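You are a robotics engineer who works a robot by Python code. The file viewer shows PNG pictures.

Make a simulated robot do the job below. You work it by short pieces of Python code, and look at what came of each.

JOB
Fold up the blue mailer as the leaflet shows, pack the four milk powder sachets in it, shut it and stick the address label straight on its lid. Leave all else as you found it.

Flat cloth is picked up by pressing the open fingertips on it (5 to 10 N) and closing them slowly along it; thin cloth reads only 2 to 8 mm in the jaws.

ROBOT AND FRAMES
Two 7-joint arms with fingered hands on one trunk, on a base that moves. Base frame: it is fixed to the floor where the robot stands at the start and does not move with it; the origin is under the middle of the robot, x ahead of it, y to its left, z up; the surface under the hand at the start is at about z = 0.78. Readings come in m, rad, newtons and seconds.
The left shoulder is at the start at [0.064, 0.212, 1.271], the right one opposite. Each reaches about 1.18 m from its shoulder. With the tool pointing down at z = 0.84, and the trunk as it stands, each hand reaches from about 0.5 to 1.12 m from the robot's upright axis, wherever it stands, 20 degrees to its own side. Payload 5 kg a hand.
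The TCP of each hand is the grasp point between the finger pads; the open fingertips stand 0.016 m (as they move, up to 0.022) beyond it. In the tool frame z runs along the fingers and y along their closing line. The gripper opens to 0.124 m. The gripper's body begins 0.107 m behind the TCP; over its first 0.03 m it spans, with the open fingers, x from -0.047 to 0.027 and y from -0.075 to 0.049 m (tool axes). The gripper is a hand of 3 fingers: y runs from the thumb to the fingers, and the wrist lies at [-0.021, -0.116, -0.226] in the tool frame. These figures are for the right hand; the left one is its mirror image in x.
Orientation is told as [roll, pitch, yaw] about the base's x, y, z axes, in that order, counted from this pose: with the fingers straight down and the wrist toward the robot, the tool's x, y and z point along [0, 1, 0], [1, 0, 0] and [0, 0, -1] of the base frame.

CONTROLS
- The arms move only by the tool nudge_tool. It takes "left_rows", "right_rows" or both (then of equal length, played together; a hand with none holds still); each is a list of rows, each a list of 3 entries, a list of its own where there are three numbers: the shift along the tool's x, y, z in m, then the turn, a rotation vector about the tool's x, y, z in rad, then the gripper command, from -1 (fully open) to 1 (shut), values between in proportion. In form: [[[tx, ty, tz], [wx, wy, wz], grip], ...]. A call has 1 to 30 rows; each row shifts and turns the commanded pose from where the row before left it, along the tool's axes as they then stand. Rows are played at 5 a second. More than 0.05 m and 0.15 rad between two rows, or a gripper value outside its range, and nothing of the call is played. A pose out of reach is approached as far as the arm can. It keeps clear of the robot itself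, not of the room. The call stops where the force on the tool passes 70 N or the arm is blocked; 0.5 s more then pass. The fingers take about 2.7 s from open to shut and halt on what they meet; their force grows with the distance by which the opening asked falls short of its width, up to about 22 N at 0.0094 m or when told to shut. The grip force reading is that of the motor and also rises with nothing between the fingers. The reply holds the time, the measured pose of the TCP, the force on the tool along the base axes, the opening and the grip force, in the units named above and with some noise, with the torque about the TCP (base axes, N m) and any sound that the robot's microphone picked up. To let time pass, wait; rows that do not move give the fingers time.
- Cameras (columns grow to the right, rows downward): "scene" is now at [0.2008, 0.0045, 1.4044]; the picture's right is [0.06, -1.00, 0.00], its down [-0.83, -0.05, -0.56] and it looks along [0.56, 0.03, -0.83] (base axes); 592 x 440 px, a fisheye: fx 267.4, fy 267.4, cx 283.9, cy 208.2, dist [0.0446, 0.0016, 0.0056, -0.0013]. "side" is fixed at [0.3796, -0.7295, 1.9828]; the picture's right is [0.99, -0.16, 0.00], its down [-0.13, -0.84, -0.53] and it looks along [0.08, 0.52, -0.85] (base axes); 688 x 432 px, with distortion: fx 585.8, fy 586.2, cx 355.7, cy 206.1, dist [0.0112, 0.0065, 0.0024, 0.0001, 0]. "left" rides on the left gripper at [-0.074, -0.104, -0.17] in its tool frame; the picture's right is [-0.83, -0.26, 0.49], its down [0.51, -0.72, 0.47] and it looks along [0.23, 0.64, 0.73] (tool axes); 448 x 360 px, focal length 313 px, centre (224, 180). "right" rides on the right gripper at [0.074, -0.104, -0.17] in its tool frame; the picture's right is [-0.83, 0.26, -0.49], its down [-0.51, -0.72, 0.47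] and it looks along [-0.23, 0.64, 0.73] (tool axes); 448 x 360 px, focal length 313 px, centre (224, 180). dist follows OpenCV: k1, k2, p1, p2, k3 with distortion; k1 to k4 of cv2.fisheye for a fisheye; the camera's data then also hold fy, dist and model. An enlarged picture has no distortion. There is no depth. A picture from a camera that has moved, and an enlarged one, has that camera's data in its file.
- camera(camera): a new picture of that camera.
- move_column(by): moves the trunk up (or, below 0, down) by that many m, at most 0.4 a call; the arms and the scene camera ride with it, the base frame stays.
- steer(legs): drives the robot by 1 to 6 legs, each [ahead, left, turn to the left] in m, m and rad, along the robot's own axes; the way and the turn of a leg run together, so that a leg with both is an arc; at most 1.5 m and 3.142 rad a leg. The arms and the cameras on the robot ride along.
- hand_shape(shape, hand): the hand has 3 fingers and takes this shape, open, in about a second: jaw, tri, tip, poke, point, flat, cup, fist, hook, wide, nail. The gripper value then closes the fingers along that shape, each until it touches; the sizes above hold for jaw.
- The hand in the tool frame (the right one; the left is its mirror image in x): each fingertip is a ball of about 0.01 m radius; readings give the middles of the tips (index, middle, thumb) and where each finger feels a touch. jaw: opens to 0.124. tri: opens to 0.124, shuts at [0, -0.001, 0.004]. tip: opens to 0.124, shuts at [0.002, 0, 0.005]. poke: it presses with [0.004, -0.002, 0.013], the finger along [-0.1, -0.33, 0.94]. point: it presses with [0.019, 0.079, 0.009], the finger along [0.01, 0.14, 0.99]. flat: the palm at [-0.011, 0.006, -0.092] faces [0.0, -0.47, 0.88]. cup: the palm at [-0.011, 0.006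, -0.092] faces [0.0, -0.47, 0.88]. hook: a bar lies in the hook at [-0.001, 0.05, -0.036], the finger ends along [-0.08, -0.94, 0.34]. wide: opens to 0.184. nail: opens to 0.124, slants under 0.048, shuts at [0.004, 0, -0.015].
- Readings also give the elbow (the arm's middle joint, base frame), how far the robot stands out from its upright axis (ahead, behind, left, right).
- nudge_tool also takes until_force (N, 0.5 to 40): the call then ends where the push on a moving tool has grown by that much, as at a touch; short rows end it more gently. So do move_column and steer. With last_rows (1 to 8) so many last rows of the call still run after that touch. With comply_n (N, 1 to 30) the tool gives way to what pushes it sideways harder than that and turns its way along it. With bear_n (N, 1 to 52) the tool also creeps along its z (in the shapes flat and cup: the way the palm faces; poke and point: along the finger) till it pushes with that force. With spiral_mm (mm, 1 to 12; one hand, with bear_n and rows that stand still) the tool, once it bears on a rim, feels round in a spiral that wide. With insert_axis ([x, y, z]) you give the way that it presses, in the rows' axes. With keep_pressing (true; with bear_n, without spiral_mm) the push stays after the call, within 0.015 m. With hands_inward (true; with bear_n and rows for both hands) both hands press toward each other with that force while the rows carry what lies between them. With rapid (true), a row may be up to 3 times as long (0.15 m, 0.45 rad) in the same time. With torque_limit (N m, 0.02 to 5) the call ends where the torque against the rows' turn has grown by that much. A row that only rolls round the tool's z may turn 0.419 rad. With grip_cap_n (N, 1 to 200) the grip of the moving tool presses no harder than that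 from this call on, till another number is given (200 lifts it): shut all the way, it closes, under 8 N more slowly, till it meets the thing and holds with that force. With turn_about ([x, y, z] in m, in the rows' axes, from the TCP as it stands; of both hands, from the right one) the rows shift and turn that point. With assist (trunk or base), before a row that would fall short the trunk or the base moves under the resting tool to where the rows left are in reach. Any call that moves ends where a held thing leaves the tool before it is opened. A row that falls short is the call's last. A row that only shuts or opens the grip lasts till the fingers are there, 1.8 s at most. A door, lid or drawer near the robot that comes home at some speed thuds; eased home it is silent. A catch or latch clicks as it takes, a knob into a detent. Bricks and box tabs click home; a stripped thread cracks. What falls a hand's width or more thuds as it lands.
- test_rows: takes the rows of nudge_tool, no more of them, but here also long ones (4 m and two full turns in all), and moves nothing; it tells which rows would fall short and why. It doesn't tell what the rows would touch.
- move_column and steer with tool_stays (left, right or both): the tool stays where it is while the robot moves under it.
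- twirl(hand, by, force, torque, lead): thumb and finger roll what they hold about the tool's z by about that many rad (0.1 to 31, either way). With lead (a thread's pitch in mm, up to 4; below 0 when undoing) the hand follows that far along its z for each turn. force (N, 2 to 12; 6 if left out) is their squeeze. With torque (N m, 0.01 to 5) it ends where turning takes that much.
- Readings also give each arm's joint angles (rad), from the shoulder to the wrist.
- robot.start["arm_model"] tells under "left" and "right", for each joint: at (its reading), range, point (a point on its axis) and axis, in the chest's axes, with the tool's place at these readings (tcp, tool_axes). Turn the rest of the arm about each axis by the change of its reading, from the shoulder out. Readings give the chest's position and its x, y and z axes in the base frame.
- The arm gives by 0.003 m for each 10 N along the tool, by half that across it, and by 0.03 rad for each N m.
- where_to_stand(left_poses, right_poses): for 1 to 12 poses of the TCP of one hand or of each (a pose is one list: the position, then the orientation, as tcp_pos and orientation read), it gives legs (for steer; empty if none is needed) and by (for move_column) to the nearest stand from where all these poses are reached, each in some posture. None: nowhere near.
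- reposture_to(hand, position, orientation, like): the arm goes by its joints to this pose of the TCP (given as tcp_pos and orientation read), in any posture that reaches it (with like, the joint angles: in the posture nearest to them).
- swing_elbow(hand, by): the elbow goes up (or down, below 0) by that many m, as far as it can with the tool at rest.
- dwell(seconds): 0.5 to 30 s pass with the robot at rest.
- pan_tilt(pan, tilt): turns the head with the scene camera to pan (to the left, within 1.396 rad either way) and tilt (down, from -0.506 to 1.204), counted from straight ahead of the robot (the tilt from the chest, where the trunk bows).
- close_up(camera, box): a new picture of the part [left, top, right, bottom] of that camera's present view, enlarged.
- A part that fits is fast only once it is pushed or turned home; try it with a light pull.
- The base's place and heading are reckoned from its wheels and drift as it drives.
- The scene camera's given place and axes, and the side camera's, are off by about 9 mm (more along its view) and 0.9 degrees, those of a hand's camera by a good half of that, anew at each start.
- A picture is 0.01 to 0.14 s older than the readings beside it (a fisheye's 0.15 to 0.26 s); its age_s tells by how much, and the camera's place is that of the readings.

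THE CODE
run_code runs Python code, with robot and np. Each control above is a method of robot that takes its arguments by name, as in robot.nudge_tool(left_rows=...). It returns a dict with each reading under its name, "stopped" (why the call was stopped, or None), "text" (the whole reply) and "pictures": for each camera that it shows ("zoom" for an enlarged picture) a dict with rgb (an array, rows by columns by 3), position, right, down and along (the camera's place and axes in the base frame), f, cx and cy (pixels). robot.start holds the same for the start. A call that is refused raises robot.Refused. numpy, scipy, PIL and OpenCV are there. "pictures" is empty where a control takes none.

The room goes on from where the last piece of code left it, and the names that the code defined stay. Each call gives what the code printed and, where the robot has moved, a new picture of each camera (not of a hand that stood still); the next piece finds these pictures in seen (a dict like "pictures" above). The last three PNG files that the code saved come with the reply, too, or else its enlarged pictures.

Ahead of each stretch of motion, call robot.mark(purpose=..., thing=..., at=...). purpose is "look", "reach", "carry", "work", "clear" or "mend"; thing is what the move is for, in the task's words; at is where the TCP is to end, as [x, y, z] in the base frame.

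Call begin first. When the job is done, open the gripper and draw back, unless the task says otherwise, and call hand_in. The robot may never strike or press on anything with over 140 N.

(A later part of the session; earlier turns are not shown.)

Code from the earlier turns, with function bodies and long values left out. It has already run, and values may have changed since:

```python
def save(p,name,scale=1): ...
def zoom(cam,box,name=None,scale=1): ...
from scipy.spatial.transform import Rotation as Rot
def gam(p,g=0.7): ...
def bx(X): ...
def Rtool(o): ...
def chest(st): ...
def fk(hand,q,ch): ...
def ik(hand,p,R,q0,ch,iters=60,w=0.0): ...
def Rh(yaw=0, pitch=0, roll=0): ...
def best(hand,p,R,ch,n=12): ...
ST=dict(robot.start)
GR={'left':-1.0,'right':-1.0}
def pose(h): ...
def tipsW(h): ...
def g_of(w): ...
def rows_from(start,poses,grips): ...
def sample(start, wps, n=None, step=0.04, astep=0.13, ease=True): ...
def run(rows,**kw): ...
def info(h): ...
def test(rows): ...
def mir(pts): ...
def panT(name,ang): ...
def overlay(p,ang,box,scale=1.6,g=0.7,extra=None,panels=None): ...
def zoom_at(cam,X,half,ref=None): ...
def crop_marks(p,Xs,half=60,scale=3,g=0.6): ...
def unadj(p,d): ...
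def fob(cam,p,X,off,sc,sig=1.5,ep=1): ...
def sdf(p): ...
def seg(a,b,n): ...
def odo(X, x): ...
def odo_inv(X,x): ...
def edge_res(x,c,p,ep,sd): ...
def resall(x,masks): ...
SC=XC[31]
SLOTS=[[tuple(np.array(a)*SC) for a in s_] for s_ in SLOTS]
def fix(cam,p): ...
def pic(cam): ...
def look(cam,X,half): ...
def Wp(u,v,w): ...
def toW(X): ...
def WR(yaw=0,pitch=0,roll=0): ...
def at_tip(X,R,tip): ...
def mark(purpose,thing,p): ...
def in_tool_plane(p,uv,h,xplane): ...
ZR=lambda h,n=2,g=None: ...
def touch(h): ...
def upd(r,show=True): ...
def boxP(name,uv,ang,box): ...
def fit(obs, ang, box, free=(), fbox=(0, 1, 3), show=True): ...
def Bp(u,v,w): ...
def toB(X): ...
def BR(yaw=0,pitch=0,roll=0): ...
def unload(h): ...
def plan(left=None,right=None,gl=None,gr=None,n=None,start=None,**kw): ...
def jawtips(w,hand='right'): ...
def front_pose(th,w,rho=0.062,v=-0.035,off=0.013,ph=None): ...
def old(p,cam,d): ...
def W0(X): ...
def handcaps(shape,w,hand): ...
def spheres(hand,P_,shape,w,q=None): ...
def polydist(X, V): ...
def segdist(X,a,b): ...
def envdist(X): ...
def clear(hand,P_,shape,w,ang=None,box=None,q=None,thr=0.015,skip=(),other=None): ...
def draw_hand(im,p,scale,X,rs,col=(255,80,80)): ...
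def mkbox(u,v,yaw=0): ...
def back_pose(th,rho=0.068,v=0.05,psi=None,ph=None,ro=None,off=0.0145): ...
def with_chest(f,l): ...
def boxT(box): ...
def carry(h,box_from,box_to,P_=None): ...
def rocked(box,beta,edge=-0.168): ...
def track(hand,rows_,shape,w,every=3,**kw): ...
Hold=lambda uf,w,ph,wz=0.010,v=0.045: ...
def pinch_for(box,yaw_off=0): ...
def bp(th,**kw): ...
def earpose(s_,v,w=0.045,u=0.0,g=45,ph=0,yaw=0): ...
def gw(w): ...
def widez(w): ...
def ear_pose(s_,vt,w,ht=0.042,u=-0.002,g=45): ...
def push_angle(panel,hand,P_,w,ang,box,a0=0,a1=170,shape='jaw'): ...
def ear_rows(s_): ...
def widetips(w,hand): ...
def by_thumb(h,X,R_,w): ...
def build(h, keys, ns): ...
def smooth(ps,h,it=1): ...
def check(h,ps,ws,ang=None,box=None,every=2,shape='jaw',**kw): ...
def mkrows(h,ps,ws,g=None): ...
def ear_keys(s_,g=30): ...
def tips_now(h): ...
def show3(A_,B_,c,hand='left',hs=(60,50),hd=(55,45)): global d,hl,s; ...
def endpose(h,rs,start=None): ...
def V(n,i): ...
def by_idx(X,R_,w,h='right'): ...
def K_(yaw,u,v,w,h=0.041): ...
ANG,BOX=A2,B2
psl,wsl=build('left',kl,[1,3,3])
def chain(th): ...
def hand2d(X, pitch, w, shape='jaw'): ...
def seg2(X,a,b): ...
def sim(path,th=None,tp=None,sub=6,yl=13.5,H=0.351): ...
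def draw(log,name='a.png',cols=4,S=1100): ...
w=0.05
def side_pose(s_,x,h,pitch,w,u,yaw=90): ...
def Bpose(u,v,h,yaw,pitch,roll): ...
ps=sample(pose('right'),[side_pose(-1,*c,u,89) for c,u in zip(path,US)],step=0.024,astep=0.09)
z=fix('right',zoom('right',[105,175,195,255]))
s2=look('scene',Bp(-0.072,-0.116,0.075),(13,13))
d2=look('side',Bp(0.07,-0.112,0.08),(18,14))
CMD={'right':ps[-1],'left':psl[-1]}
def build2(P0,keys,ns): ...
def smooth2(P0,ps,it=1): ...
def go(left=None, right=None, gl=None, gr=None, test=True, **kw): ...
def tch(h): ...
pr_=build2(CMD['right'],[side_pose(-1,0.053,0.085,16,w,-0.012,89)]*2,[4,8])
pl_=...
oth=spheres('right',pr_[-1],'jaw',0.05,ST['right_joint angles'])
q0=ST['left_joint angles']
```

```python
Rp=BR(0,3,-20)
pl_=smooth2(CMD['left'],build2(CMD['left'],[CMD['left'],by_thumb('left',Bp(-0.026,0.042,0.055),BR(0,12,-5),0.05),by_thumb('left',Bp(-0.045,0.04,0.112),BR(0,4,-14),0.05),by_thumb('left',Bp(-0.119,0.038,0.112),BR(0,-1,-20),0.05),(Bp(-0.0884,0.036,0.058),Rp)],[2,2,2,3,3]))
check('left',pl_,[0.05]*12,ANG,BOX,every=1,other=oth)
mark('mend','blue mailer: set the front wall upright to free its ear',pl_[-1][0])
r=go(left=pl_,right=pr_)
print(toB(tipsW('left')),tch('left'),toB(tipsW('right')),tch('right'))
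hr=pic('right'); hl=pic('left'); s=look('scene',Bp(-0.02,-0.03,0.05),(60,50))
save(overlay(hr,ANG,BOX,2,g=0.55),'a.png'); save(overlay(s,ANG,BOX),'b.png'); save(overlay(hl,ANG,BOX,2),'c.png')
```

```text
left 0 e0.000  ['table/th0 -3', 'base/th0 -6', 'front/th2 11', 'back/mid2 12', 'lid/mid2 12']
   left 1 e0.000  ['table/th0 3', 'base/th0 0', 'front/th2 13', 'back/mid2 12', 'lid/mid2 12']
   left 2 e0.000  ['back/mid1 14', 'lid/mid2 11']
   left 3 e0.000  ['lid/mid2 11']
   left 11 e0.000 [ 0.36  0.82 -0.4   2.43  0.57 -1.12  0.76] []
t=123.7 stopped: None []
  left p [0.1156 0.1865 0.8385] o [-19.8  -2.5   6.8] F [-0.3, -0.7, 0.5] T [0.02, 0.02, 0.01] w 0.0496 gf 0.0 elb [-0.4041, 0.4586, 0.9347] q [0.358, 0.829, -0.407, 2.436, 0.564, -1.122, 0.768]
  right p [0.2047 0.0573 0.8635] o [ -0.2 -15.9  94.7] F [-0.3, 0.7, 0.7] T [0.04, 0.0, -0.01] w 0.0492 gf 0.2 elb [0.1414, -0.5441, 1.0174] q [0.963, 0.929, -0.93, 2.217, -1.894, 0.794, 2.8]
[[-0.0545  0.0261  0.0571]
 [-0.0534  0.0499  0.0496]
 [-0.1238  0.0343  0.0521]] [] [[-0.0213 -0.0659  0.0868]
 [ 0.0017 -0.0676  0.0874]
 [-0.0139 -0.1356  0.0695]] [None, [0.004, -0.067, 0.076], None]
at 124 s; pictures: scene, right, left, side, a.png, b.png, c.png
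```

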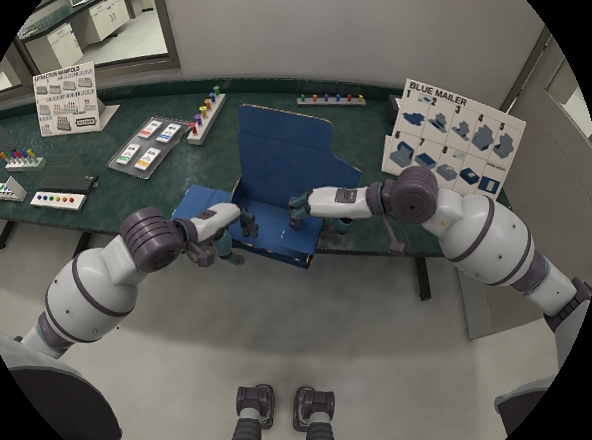

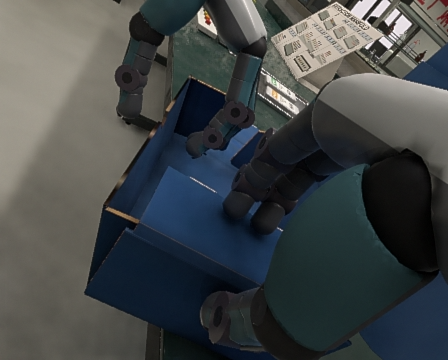

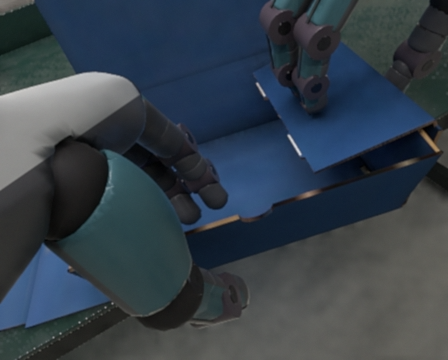

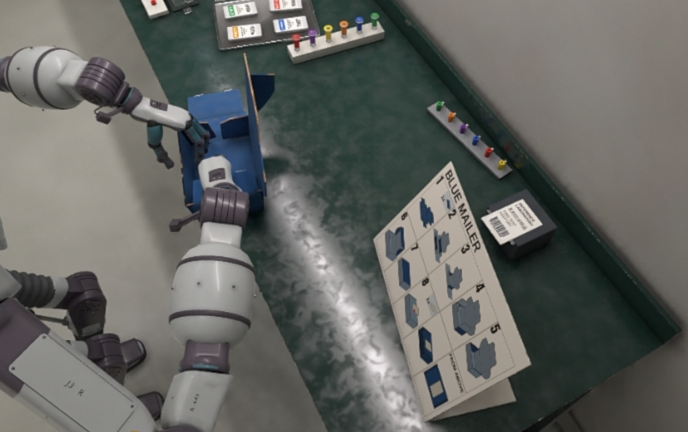

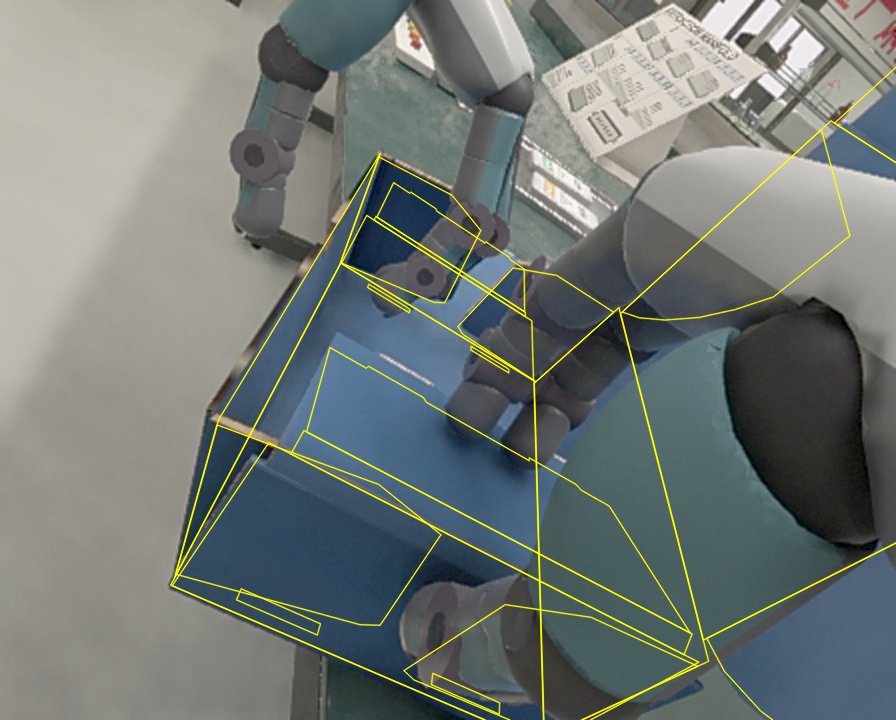

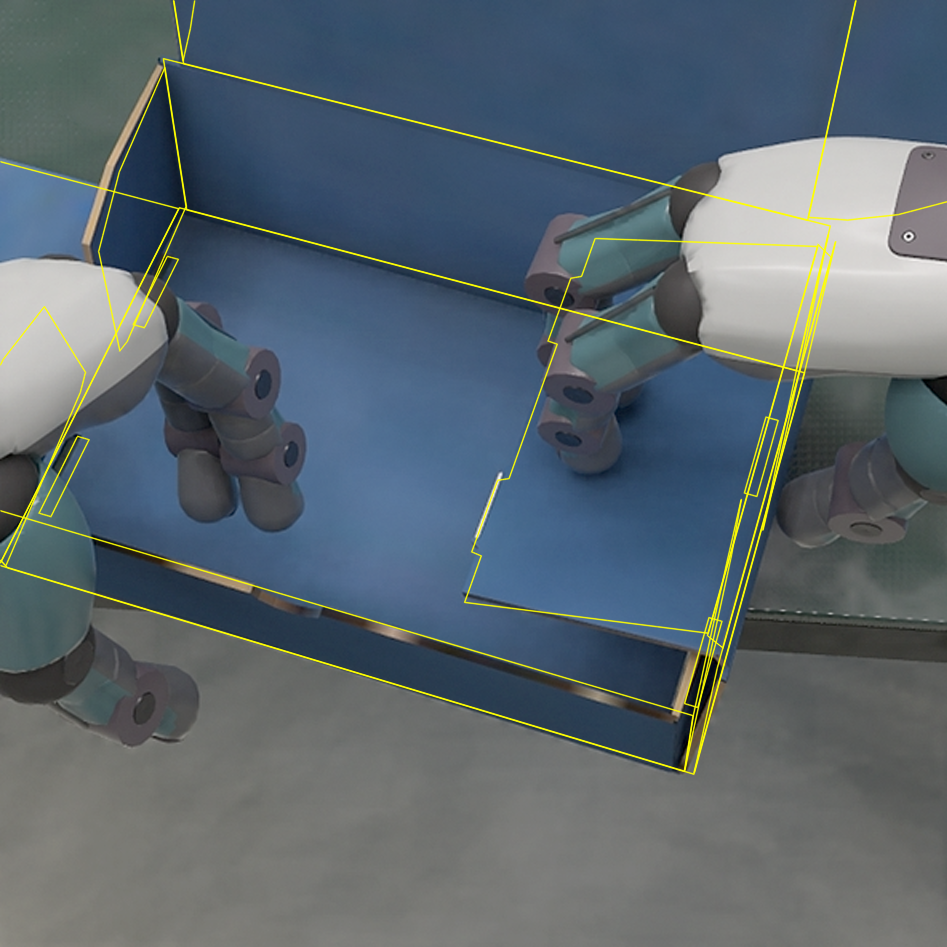

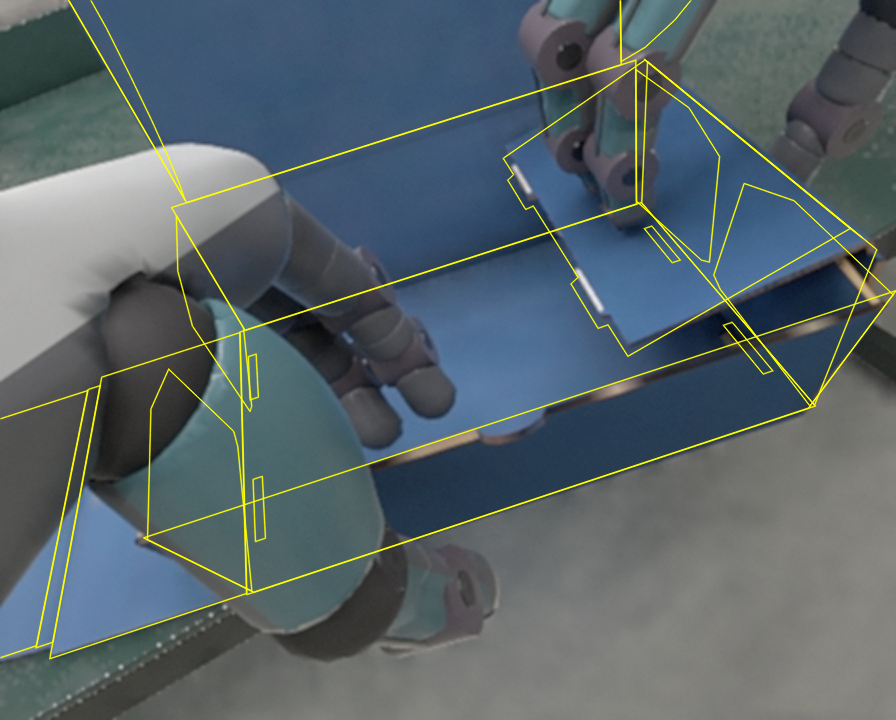

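```python
z=fix('right',zoom('right',[80,180,180,310])); s2=look('scene',Bp(-0.072,-0.116,0.075),(20,20)); zl=fix('left',zoom('left',[340,90,448,220]))
pn=['outR','spR','inR','efR','front','base']
A_=dict(ANG,outR=87,spR=50,inR=55,front=79)
save(overlay(z,A_,BOX,2,g=0.55,panels=pn),'a.png'); save(overlay(s2,A_,BOX,panels=pn),'b.png'); save(overlay(zl,A_,BOX,2,panels=pn),'c.png')
```

```text
at 124 s; pictures: a.png, b.png, c.png
```

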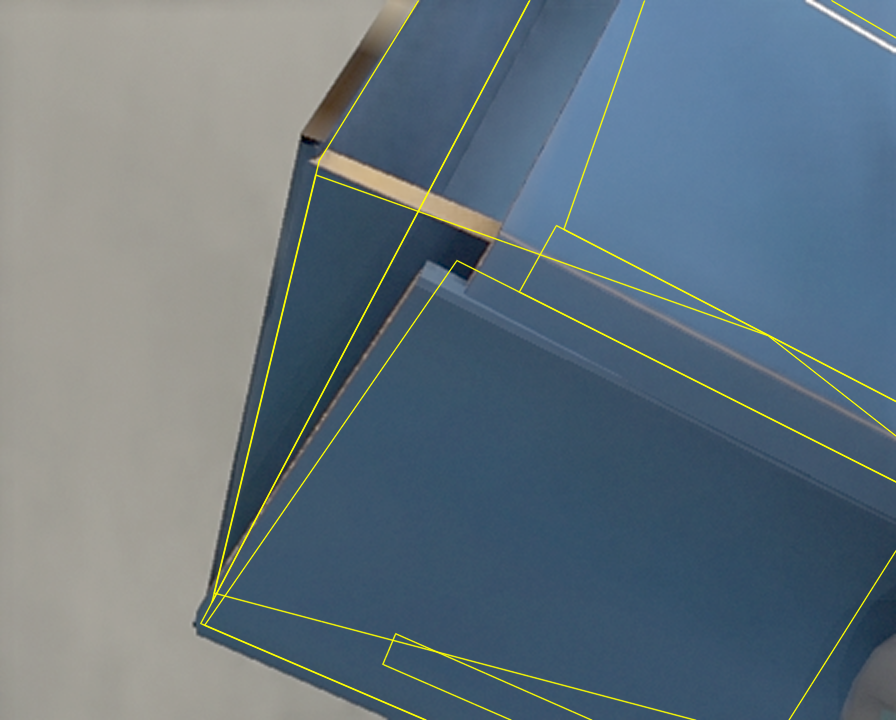

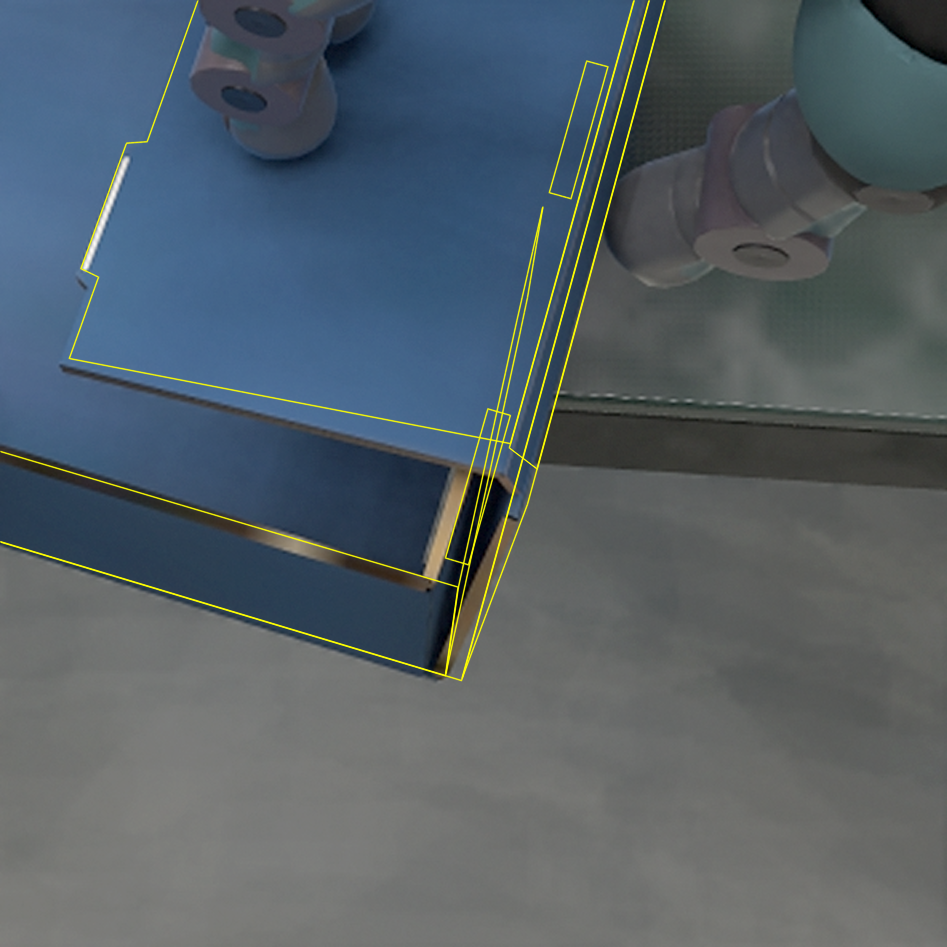

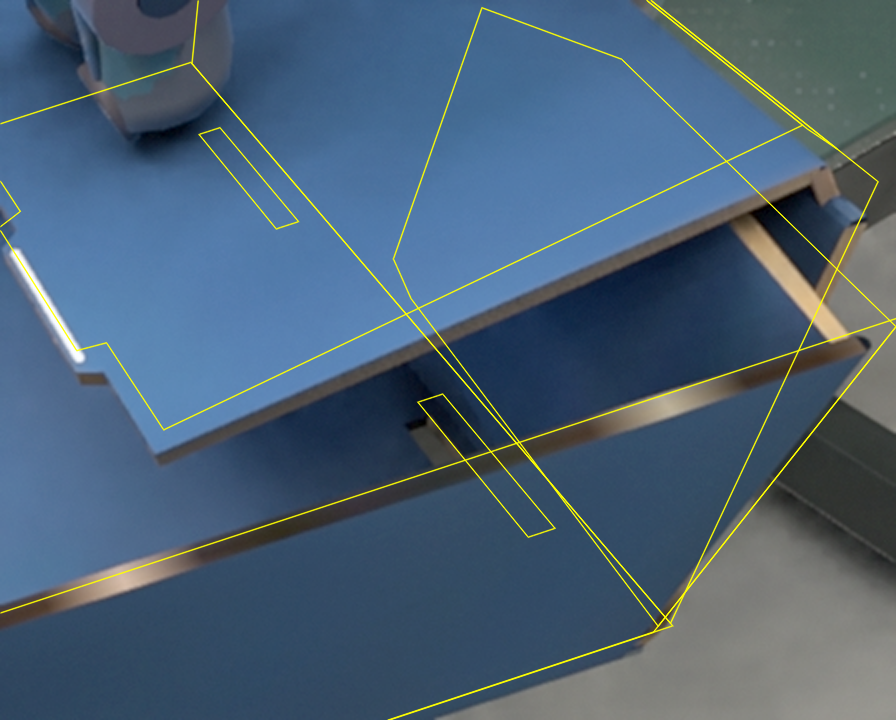

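```python
d=look('side',Bp(0,0.17,0.02),(55,48)); s=look('scene',Bp(0,0.17,0.02),(55,45))
save(overlay(d,A_,BOX,panels=['inL','outL','base','ebL','efL']),'a.png'); save(overlay(s,A_,BOX,panels=['inL','outL','base','ebL','efL']),'b.png'); print(SLOTS)
```

```text
[[(np.float64(24.618299354164996), np.float64(112.19487246652245)), (np.float64(56.50101491119836), np.float64(112.19487246652245)), (np.float64(56.50101491119836), np.float64(116.6342379238309)), (np.float64(24.618299354164996), np.float64(116.6342379238309))], [(np.float64(24.618299354164996), np.float64(-112.19487246652245)), (np.float64(56.50101491119836), np.float64(-112.19487246652245)), (np.float64(56.50101491119836), np.float64(-116.6342379238309)), (np.float64(24.618299354164996), np.float64(-116.6342379238309))], [(np.float64(-24.618299354164996), np.float64(112.19487246652245)), (np.float64(-56.50101491119836), np.float64(112.19487246652245)), (np.float64(-56.50101491119836), np.float64(116.6342379238309)), (np.float64(-24.618299354164996), np.float64(116.6342379238309))], [(np.float64(-24.618299354164996), np.float64(-112.19487246652245)), (np.float64(-56.50101491119836), np.float64(-112.19487246652245)), (np.float64(-56.50101491119836), np.float64(-116.6342379238309)), (np.float64(-24.618299354164996), np.float64(-116.6342379238309))]]
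at 124 s; pictures: a.png, b.png
```

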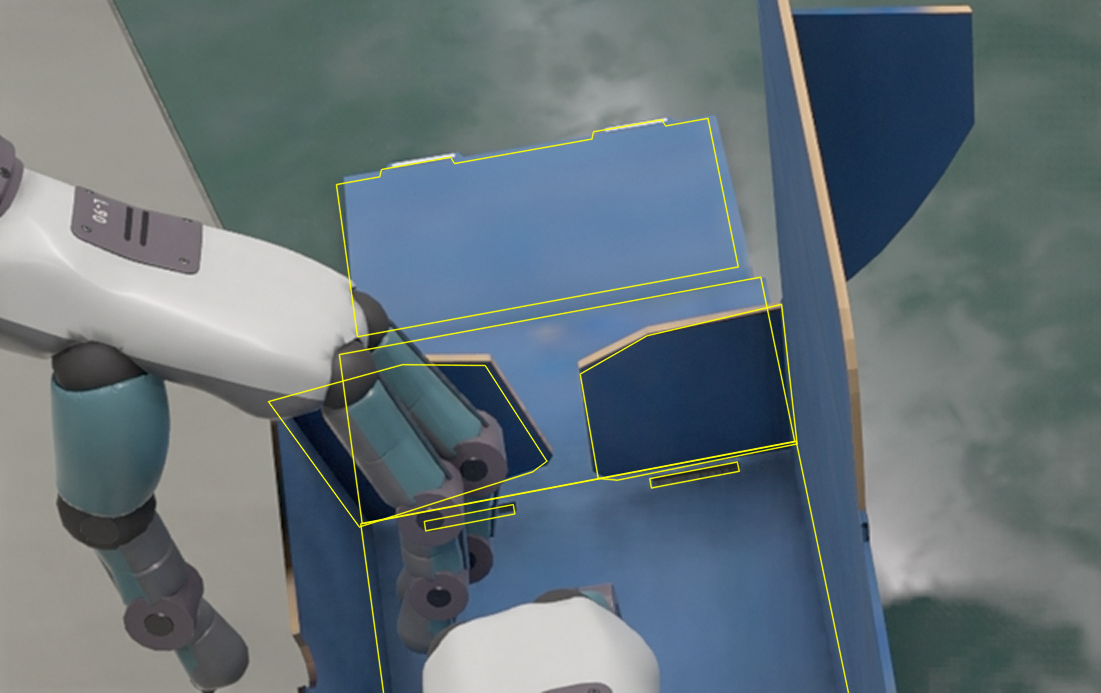

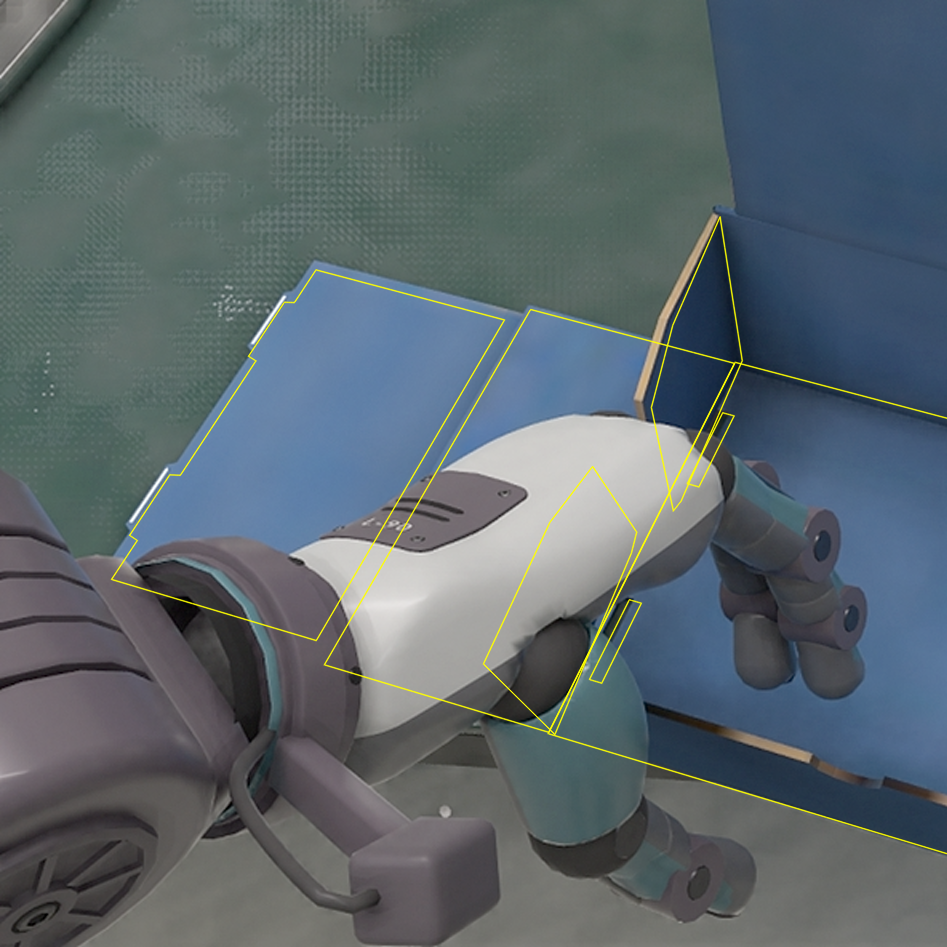

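```python
obs=[(d,1.6,'inL',V('inL',1),(344,178)),(d,1.6,'inL',V('inL',10),(716,116)),(s,1.6,'inL',V('inL',10),(315,262)),(s,1.6,'outL',V('outL',2),(527,306)),
 (s2,1.6,'outR',V('outR',0),(444,678)),(z,2,'outR',V('outR',0),(203,622)),(zl,2,'base',(-56.5/SC*0+(-24.618/SC),-112.195/SC),(406,426)),
 (s2,1.6,'efR',V('efR',5),(431,580)),(z,2,'efR',V('efR',5),(320,157)),(zl,2,'efR',V('efR',5),(840,345)),(s2,1.6,'outR',V('outR',1),(509,516)),(z,2,'outR',V('outR',1),(425,268)),(zl,2,'outR',V('outR',1),(857,222))]
A2,B2=fit(obs,A_,BOX,free=('front','outR'))
print(toB(B2[:3]),np.degrees(B2[3]-BOX[3]))
```

```text
res [[-1, -2], [-1, -3], [0, 1], [1, -2], [-5, 4], [0, -30], [1, -10], [2, 7], [5, -13], [28, -4], [2, -4], [19, -34], [15, -23]]
box W [-0.1205  0.0551  0.002 ] yaw -15.0 [] {'front': 79.9, 'back': 86.0, 'efL': 90.4, 'efR': 93.0, 'lid': 1.1, 'duL': -80.1, 'duR': -1.9, 'ebL': 94.3, 'ebR': 87.0, 'outR': 86.0, 'spR': 50.0, 'inR': 55.0}
[-0.0006  0.0028  0.002 ] -0.7060240191323293
at 124 s; pictures: none, as the robot has not moved
```

```python
ANG,BOX=A2,B2
p0,R0_=CMD['left']; eu=Bp(1,0,0)-Bp(0,0,0); ez=np.array([0,0,1.])
pl_=[(p0,R0_),(p0,R0_),(p0-0.002*ez,R0_),(p0-0.003*ez+0.003*eu,R0_),(p0-0.003*ez+0.007*eu,R0_),(p0-0.003*ez+0.0105*eu,R0_)]
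mark('work','blue mailer: hold the front wall upright',pl_[-1][0])
r=go(left=pl_,gl=1.0)
print(toB(tipsW('left')),tch('left'),toB(tipsW('right')),tch('right')); info('right')
hr=pic('right'); hl=pic('left'); s=look('scene',Bp(-0.02,-0.03,0.05),(60,50))
A_=dict(ANG,front=91)
save(overlay(hr,A_,BOX,2,g=0.55),'a.png'); save(overlay(s,A_,BOX),'b.png'); save(overlay(hl,A_,BOX,2),'c.png')
```

```text
t=127.2 stopped: None []
  left p [0.1237 0.1869 0.8379] o [-19.8  -2.5   6.7] F [-1.6, 1.4, 5.2] T [-0.04, 0.02, 0.0] w 0.0015 gf 13.9 elb [-0.3949, 0.4603, 0.9324] q [0.384, 0.817, -0.417, 2.417, 0.571, -1.129, 0.759]
[[-0.0734  0.0225  0.0559]
 [-0.0743  0.0445  0.0469]
 [-0.0925  0.0292  0.0539]] [[-0.081, 0.022, 0.057], [-0.082, 0.045, 0.048], [-0.084, 0.03, 0.055]] [[-0.0203 -0.069   0.0865]
 [ 0.0027 -0.0704  0.0871]
 [-0.0121 -0.1386  0.0692]] [None, [0.009, -0.07, 0.076], [-0.012, -0.127, 0.07]]
  right p [0.2043 0.0572 0.8632] o [ -0.2 -15.9  94.7] F [1.7, -0.3, 1.3] T [0.05, -0.02, -0.01] w 0.0494 gf 0.1 elb [0.1407, -0.5438, 1.0177] q [0.962, 0.927, -0.93, 2.217, -1.894, 0.794, 2.8]
at 127 s; pictures: scene, left, side, a.png, b.png, c.png
```

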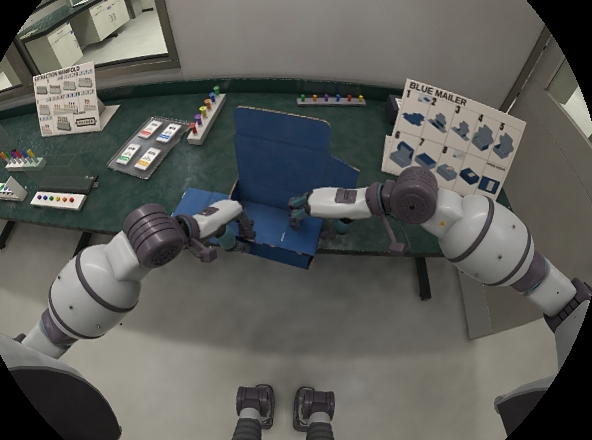

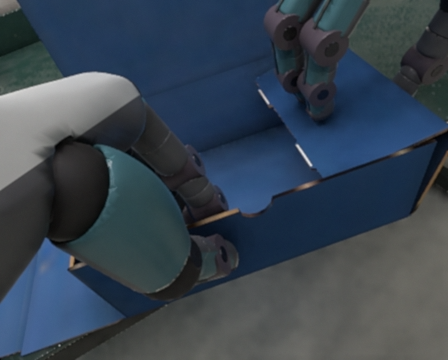

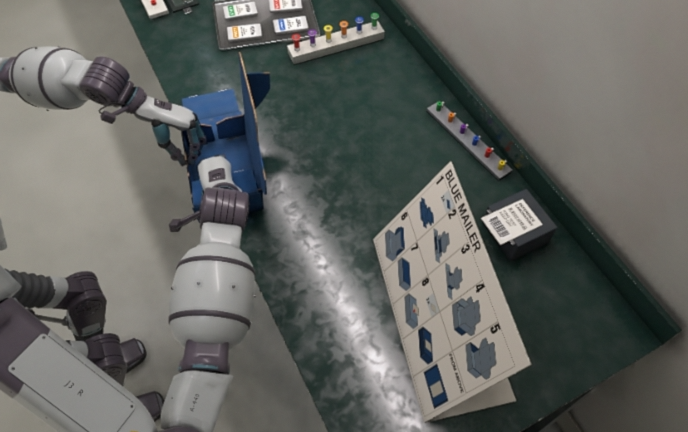

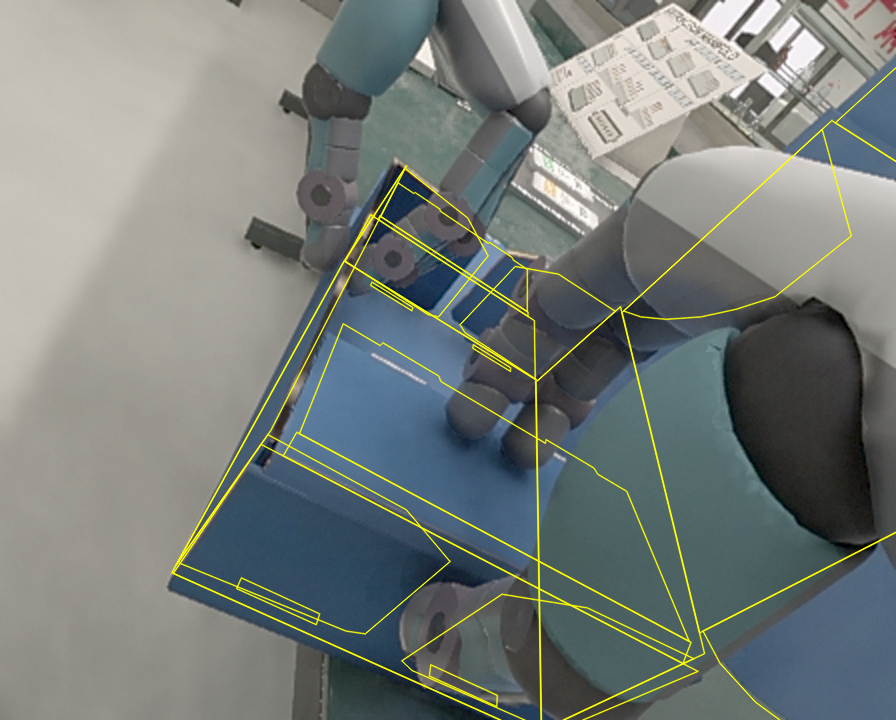

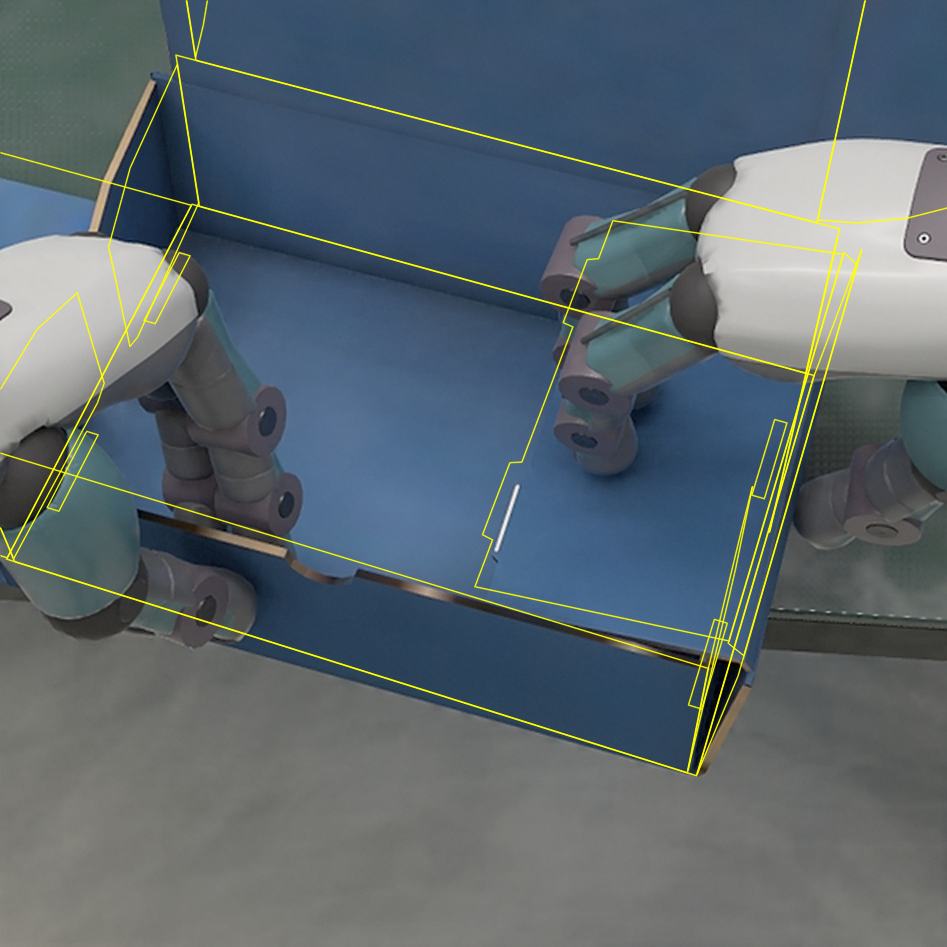

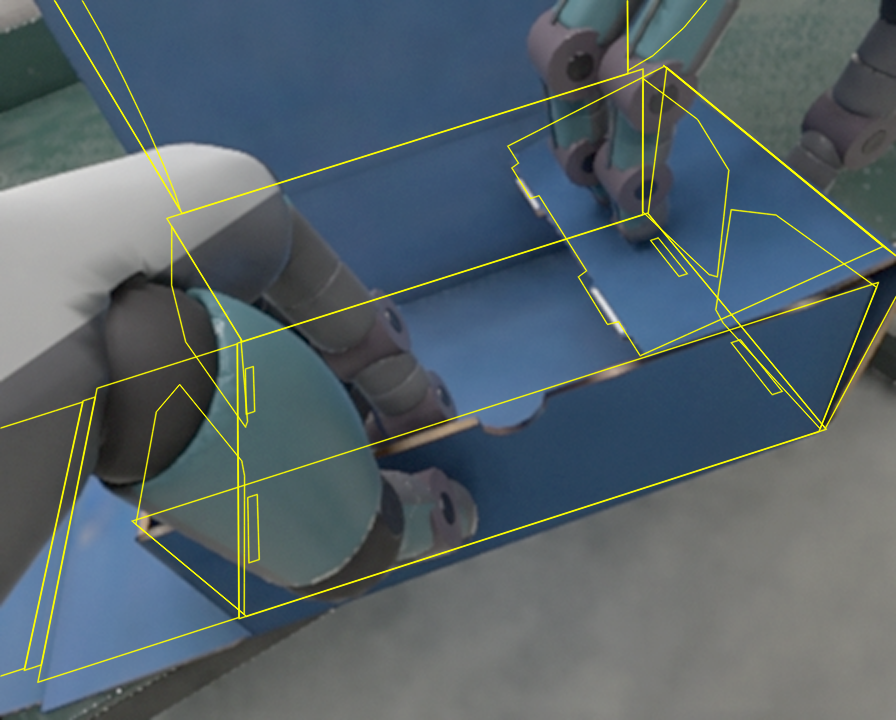

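```python
d=look('side',Bp(0,0.1,0.02),(85,75))
save(overlay(d,A_,BOX,panels=['inL','outL','base']),'a.png')
```

```text
at 127 s; pictures: a.png
```

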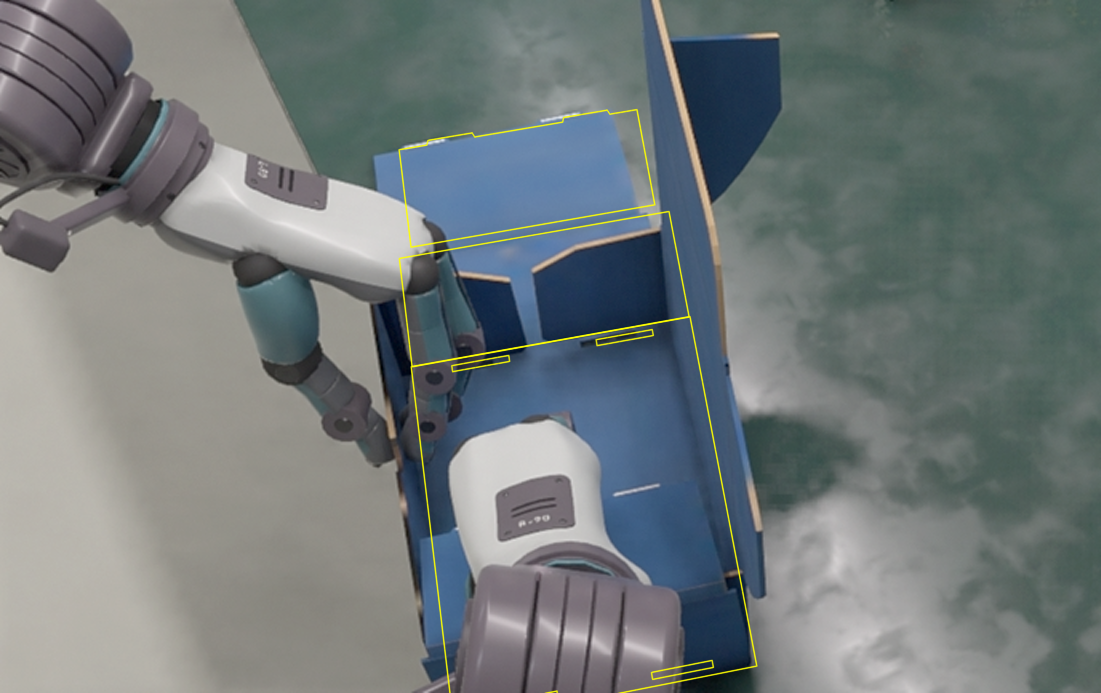

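```python
obs=[(d,1.6,'inL',V('inL',1),(374,156)),(d,1.6,'inL',V('inL',10),(612,113)),(s,1.6,'outR',V('outR',0),(700,773)),(s,1.6,'ebL',V('ebL',5),(157,80)),(s,1.6,'outR',V('outR',1),(746,684)),
 (hl,2,'outL',V('outL',1),(42,712)),(hl,2,'outR',V('outR',0),(824,431)),(hl,2,'efL',V('efL',5),(146,531)),(hr,2,'outR',V('outR',0),(171,585)),(hr,2,'outR',V('outR',1),(251,466)),
 (d,1.6,'base',(24.618/SC,112.195/SC),(582,348)),(d,1.6,'ebL',V('ebL',5),(659,231)),(s,1.6,'inR',V('inR',3),(497,550)),(s,1.6,'inR',V('inR',4),(518,485)),(d,1.6,'inR',V('inR',7),(614,495)),(d,1.6,'inR',V('inR',8),(660,485))]
A2,B2=fit(obs,A_,BOX,free=('front','outR','back','inR'))
pn=['outR','spR','inR','efR','front','base','back']
save(overlay(hr,A2,B2,2,g=0.55,panels=pn),'a.png'); save(overlay(s,A2,B2,panels=pn),'b.png'); save(overlay(hl,A2,B2,2,panels=pn),'c.png')
ANG,BOX=A2,B2; print(toB(tipsW('right')),toB(tipsW('left')))
```

```text
res [[1, 1], [0, -2], [4, 4], [1, 3], [9, -2], [-4, 0], [8, -4], [-3, 0], [-2, -6], [3, -8], [0, -1], [2, -3], [-1, 5], [3, -3], [-1, 0], [3, -1]]
box W [-0.1249  0.0565  0.002 ] yaw -13.0 [] {'front': 95.3, 'back': 87.1, 'efL': 90.4, 'efR': 93.0, 'lid': 1.1, 'duL': -80.1, 'duR': -1.9, 'ebL': 94.3, 'ebR': 87.0, 'outR': 84.1, 'spR': 50.0, 'inR': 60.0}
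[[-0.0181 -0.0687  0.0865]
 [ 0.0048 -0.0708  0.0871]
 [-0.0124 -0.1385  0.0692]] [[-0.068   0.0247  0.0559]
 [-0.0682  0.0466  0.0469]
 [-0.0869  0.0321  0.0539]]
at 127 s; pictures: a.png, b.png, c.png
```

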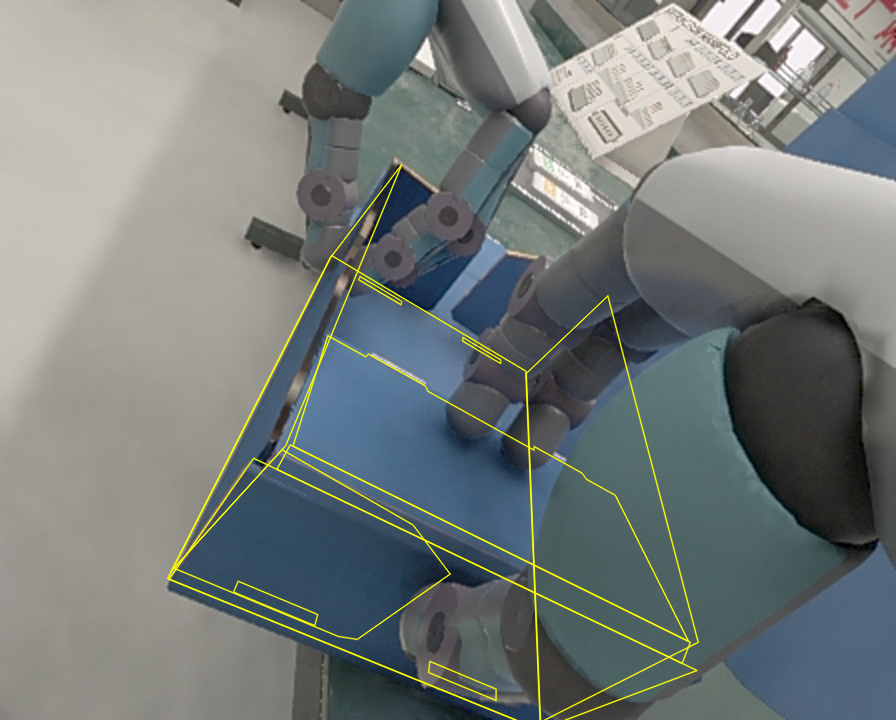

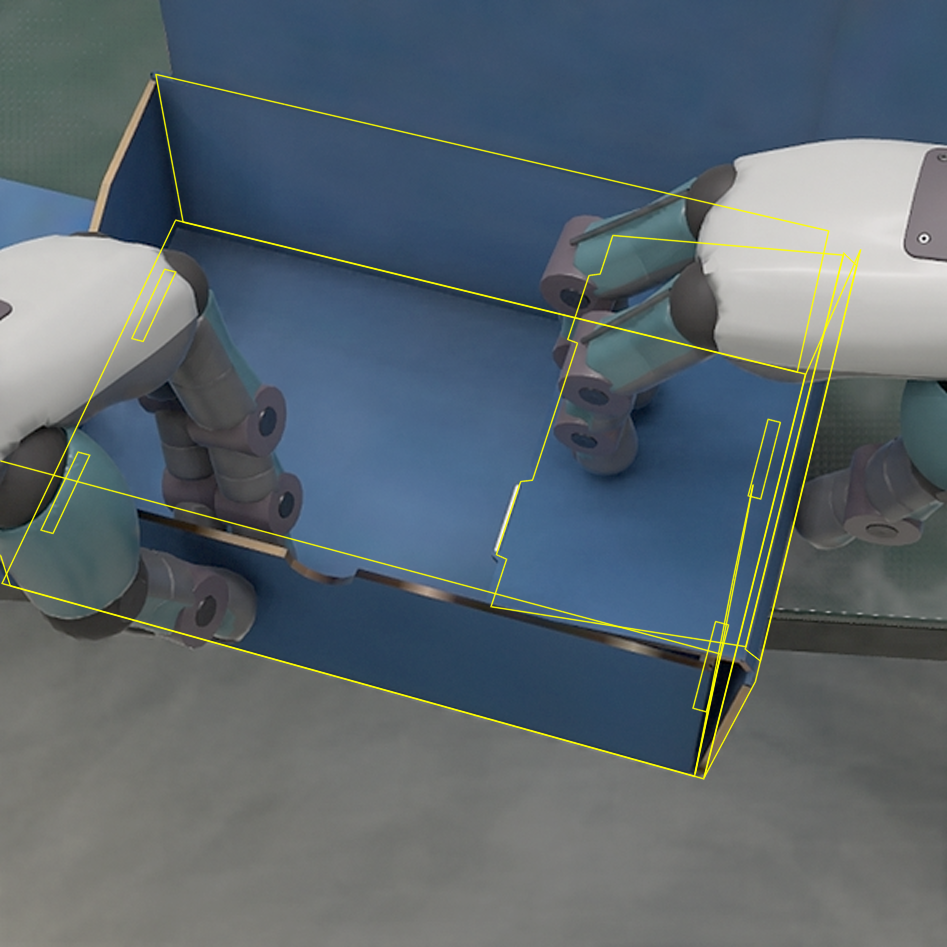

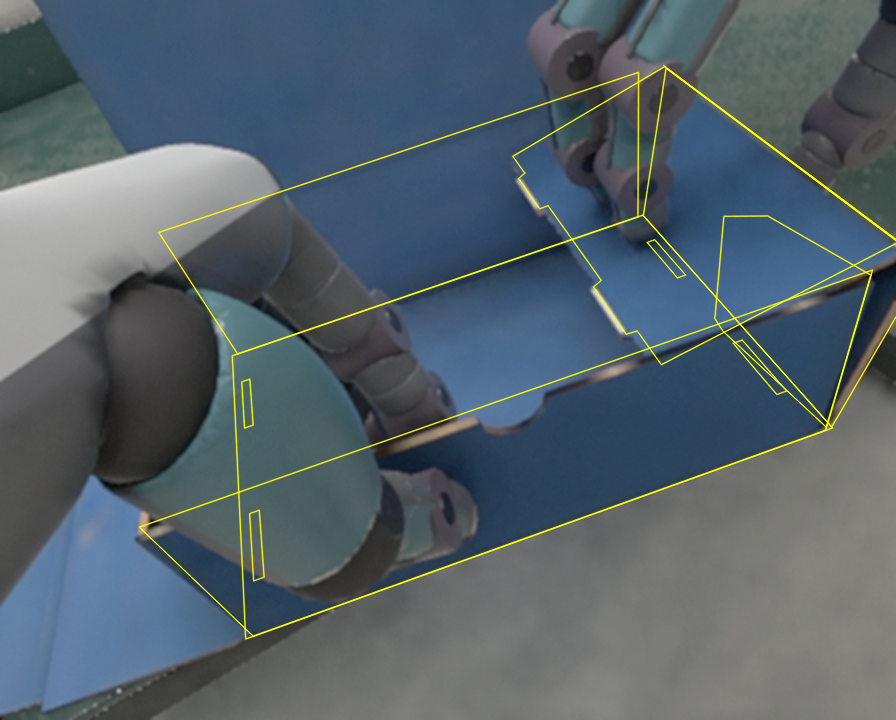

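```python
ANG['front']=92.5
pr_=build2(CMD['right'],[side_pose(-1,0.055,0.066,12,w,-0.010,90),side_pose(-1,0.0565,0.043,6,w,-0.010,90)],[4,4])
mark('work','blue mailer: press the right inner panel down',pr_[-1][0])
r=go(right=pr_,until_force=9)
print(toB(tipsW('right')),tch('right')); info('left')
hr=pic('right'); hl=pic('left'); s=look('scene',Bp(-0.02,-0.07,0.05),(45,40))
A_=dict(ANG,outR=90,spR=70,inR=73)
save(overlay(hr,A_,BOX,2,g=0.55,panels=pn),'a.png'); save(overlay(s,A_,BOX,panels=pn),'b.png'); save(overlay(hl,A_,BOX,2,panels=pn),'c.png')
```

```text
t=129.3 stopped: None []
  right p [0.2038 0.063  0.8291] o [-0.2 -6.2 97. ] F [0.0, 0.0, 1.2] T [0.05, 0.02, 0.03] w 0.0494 gf 0.2 elb [0.1602, -0.5057, 1.004] q [1.031, 0.846, -1.014, 2.168, -1.988, 0.963, 2.852]
[[-0.0193 -0.0629  0.0464]
 [ 0.0049 -0.0632  0.0472]
 [-0.0108 -0.1344  0.041 ]] [[-0.02, -0.07, 0.04], [0.008, -0.068, 0.039], None]
  left p [0.1237 0.1866 0.838 ] o [-19.8  -2.5   6.7] F [-1.1, 2.1, 4.8] T [-0.04, 0.01, -0.01] w 0.0013 gf 14.0 elb [-0.397, 0.4566, 0.9331] q [0.382, 0.815, -0.419, 2.417, 0.571, -1.129, 0.759]
at 129 s; pictures: scene, right, side, a.png, b.png, c.png
```

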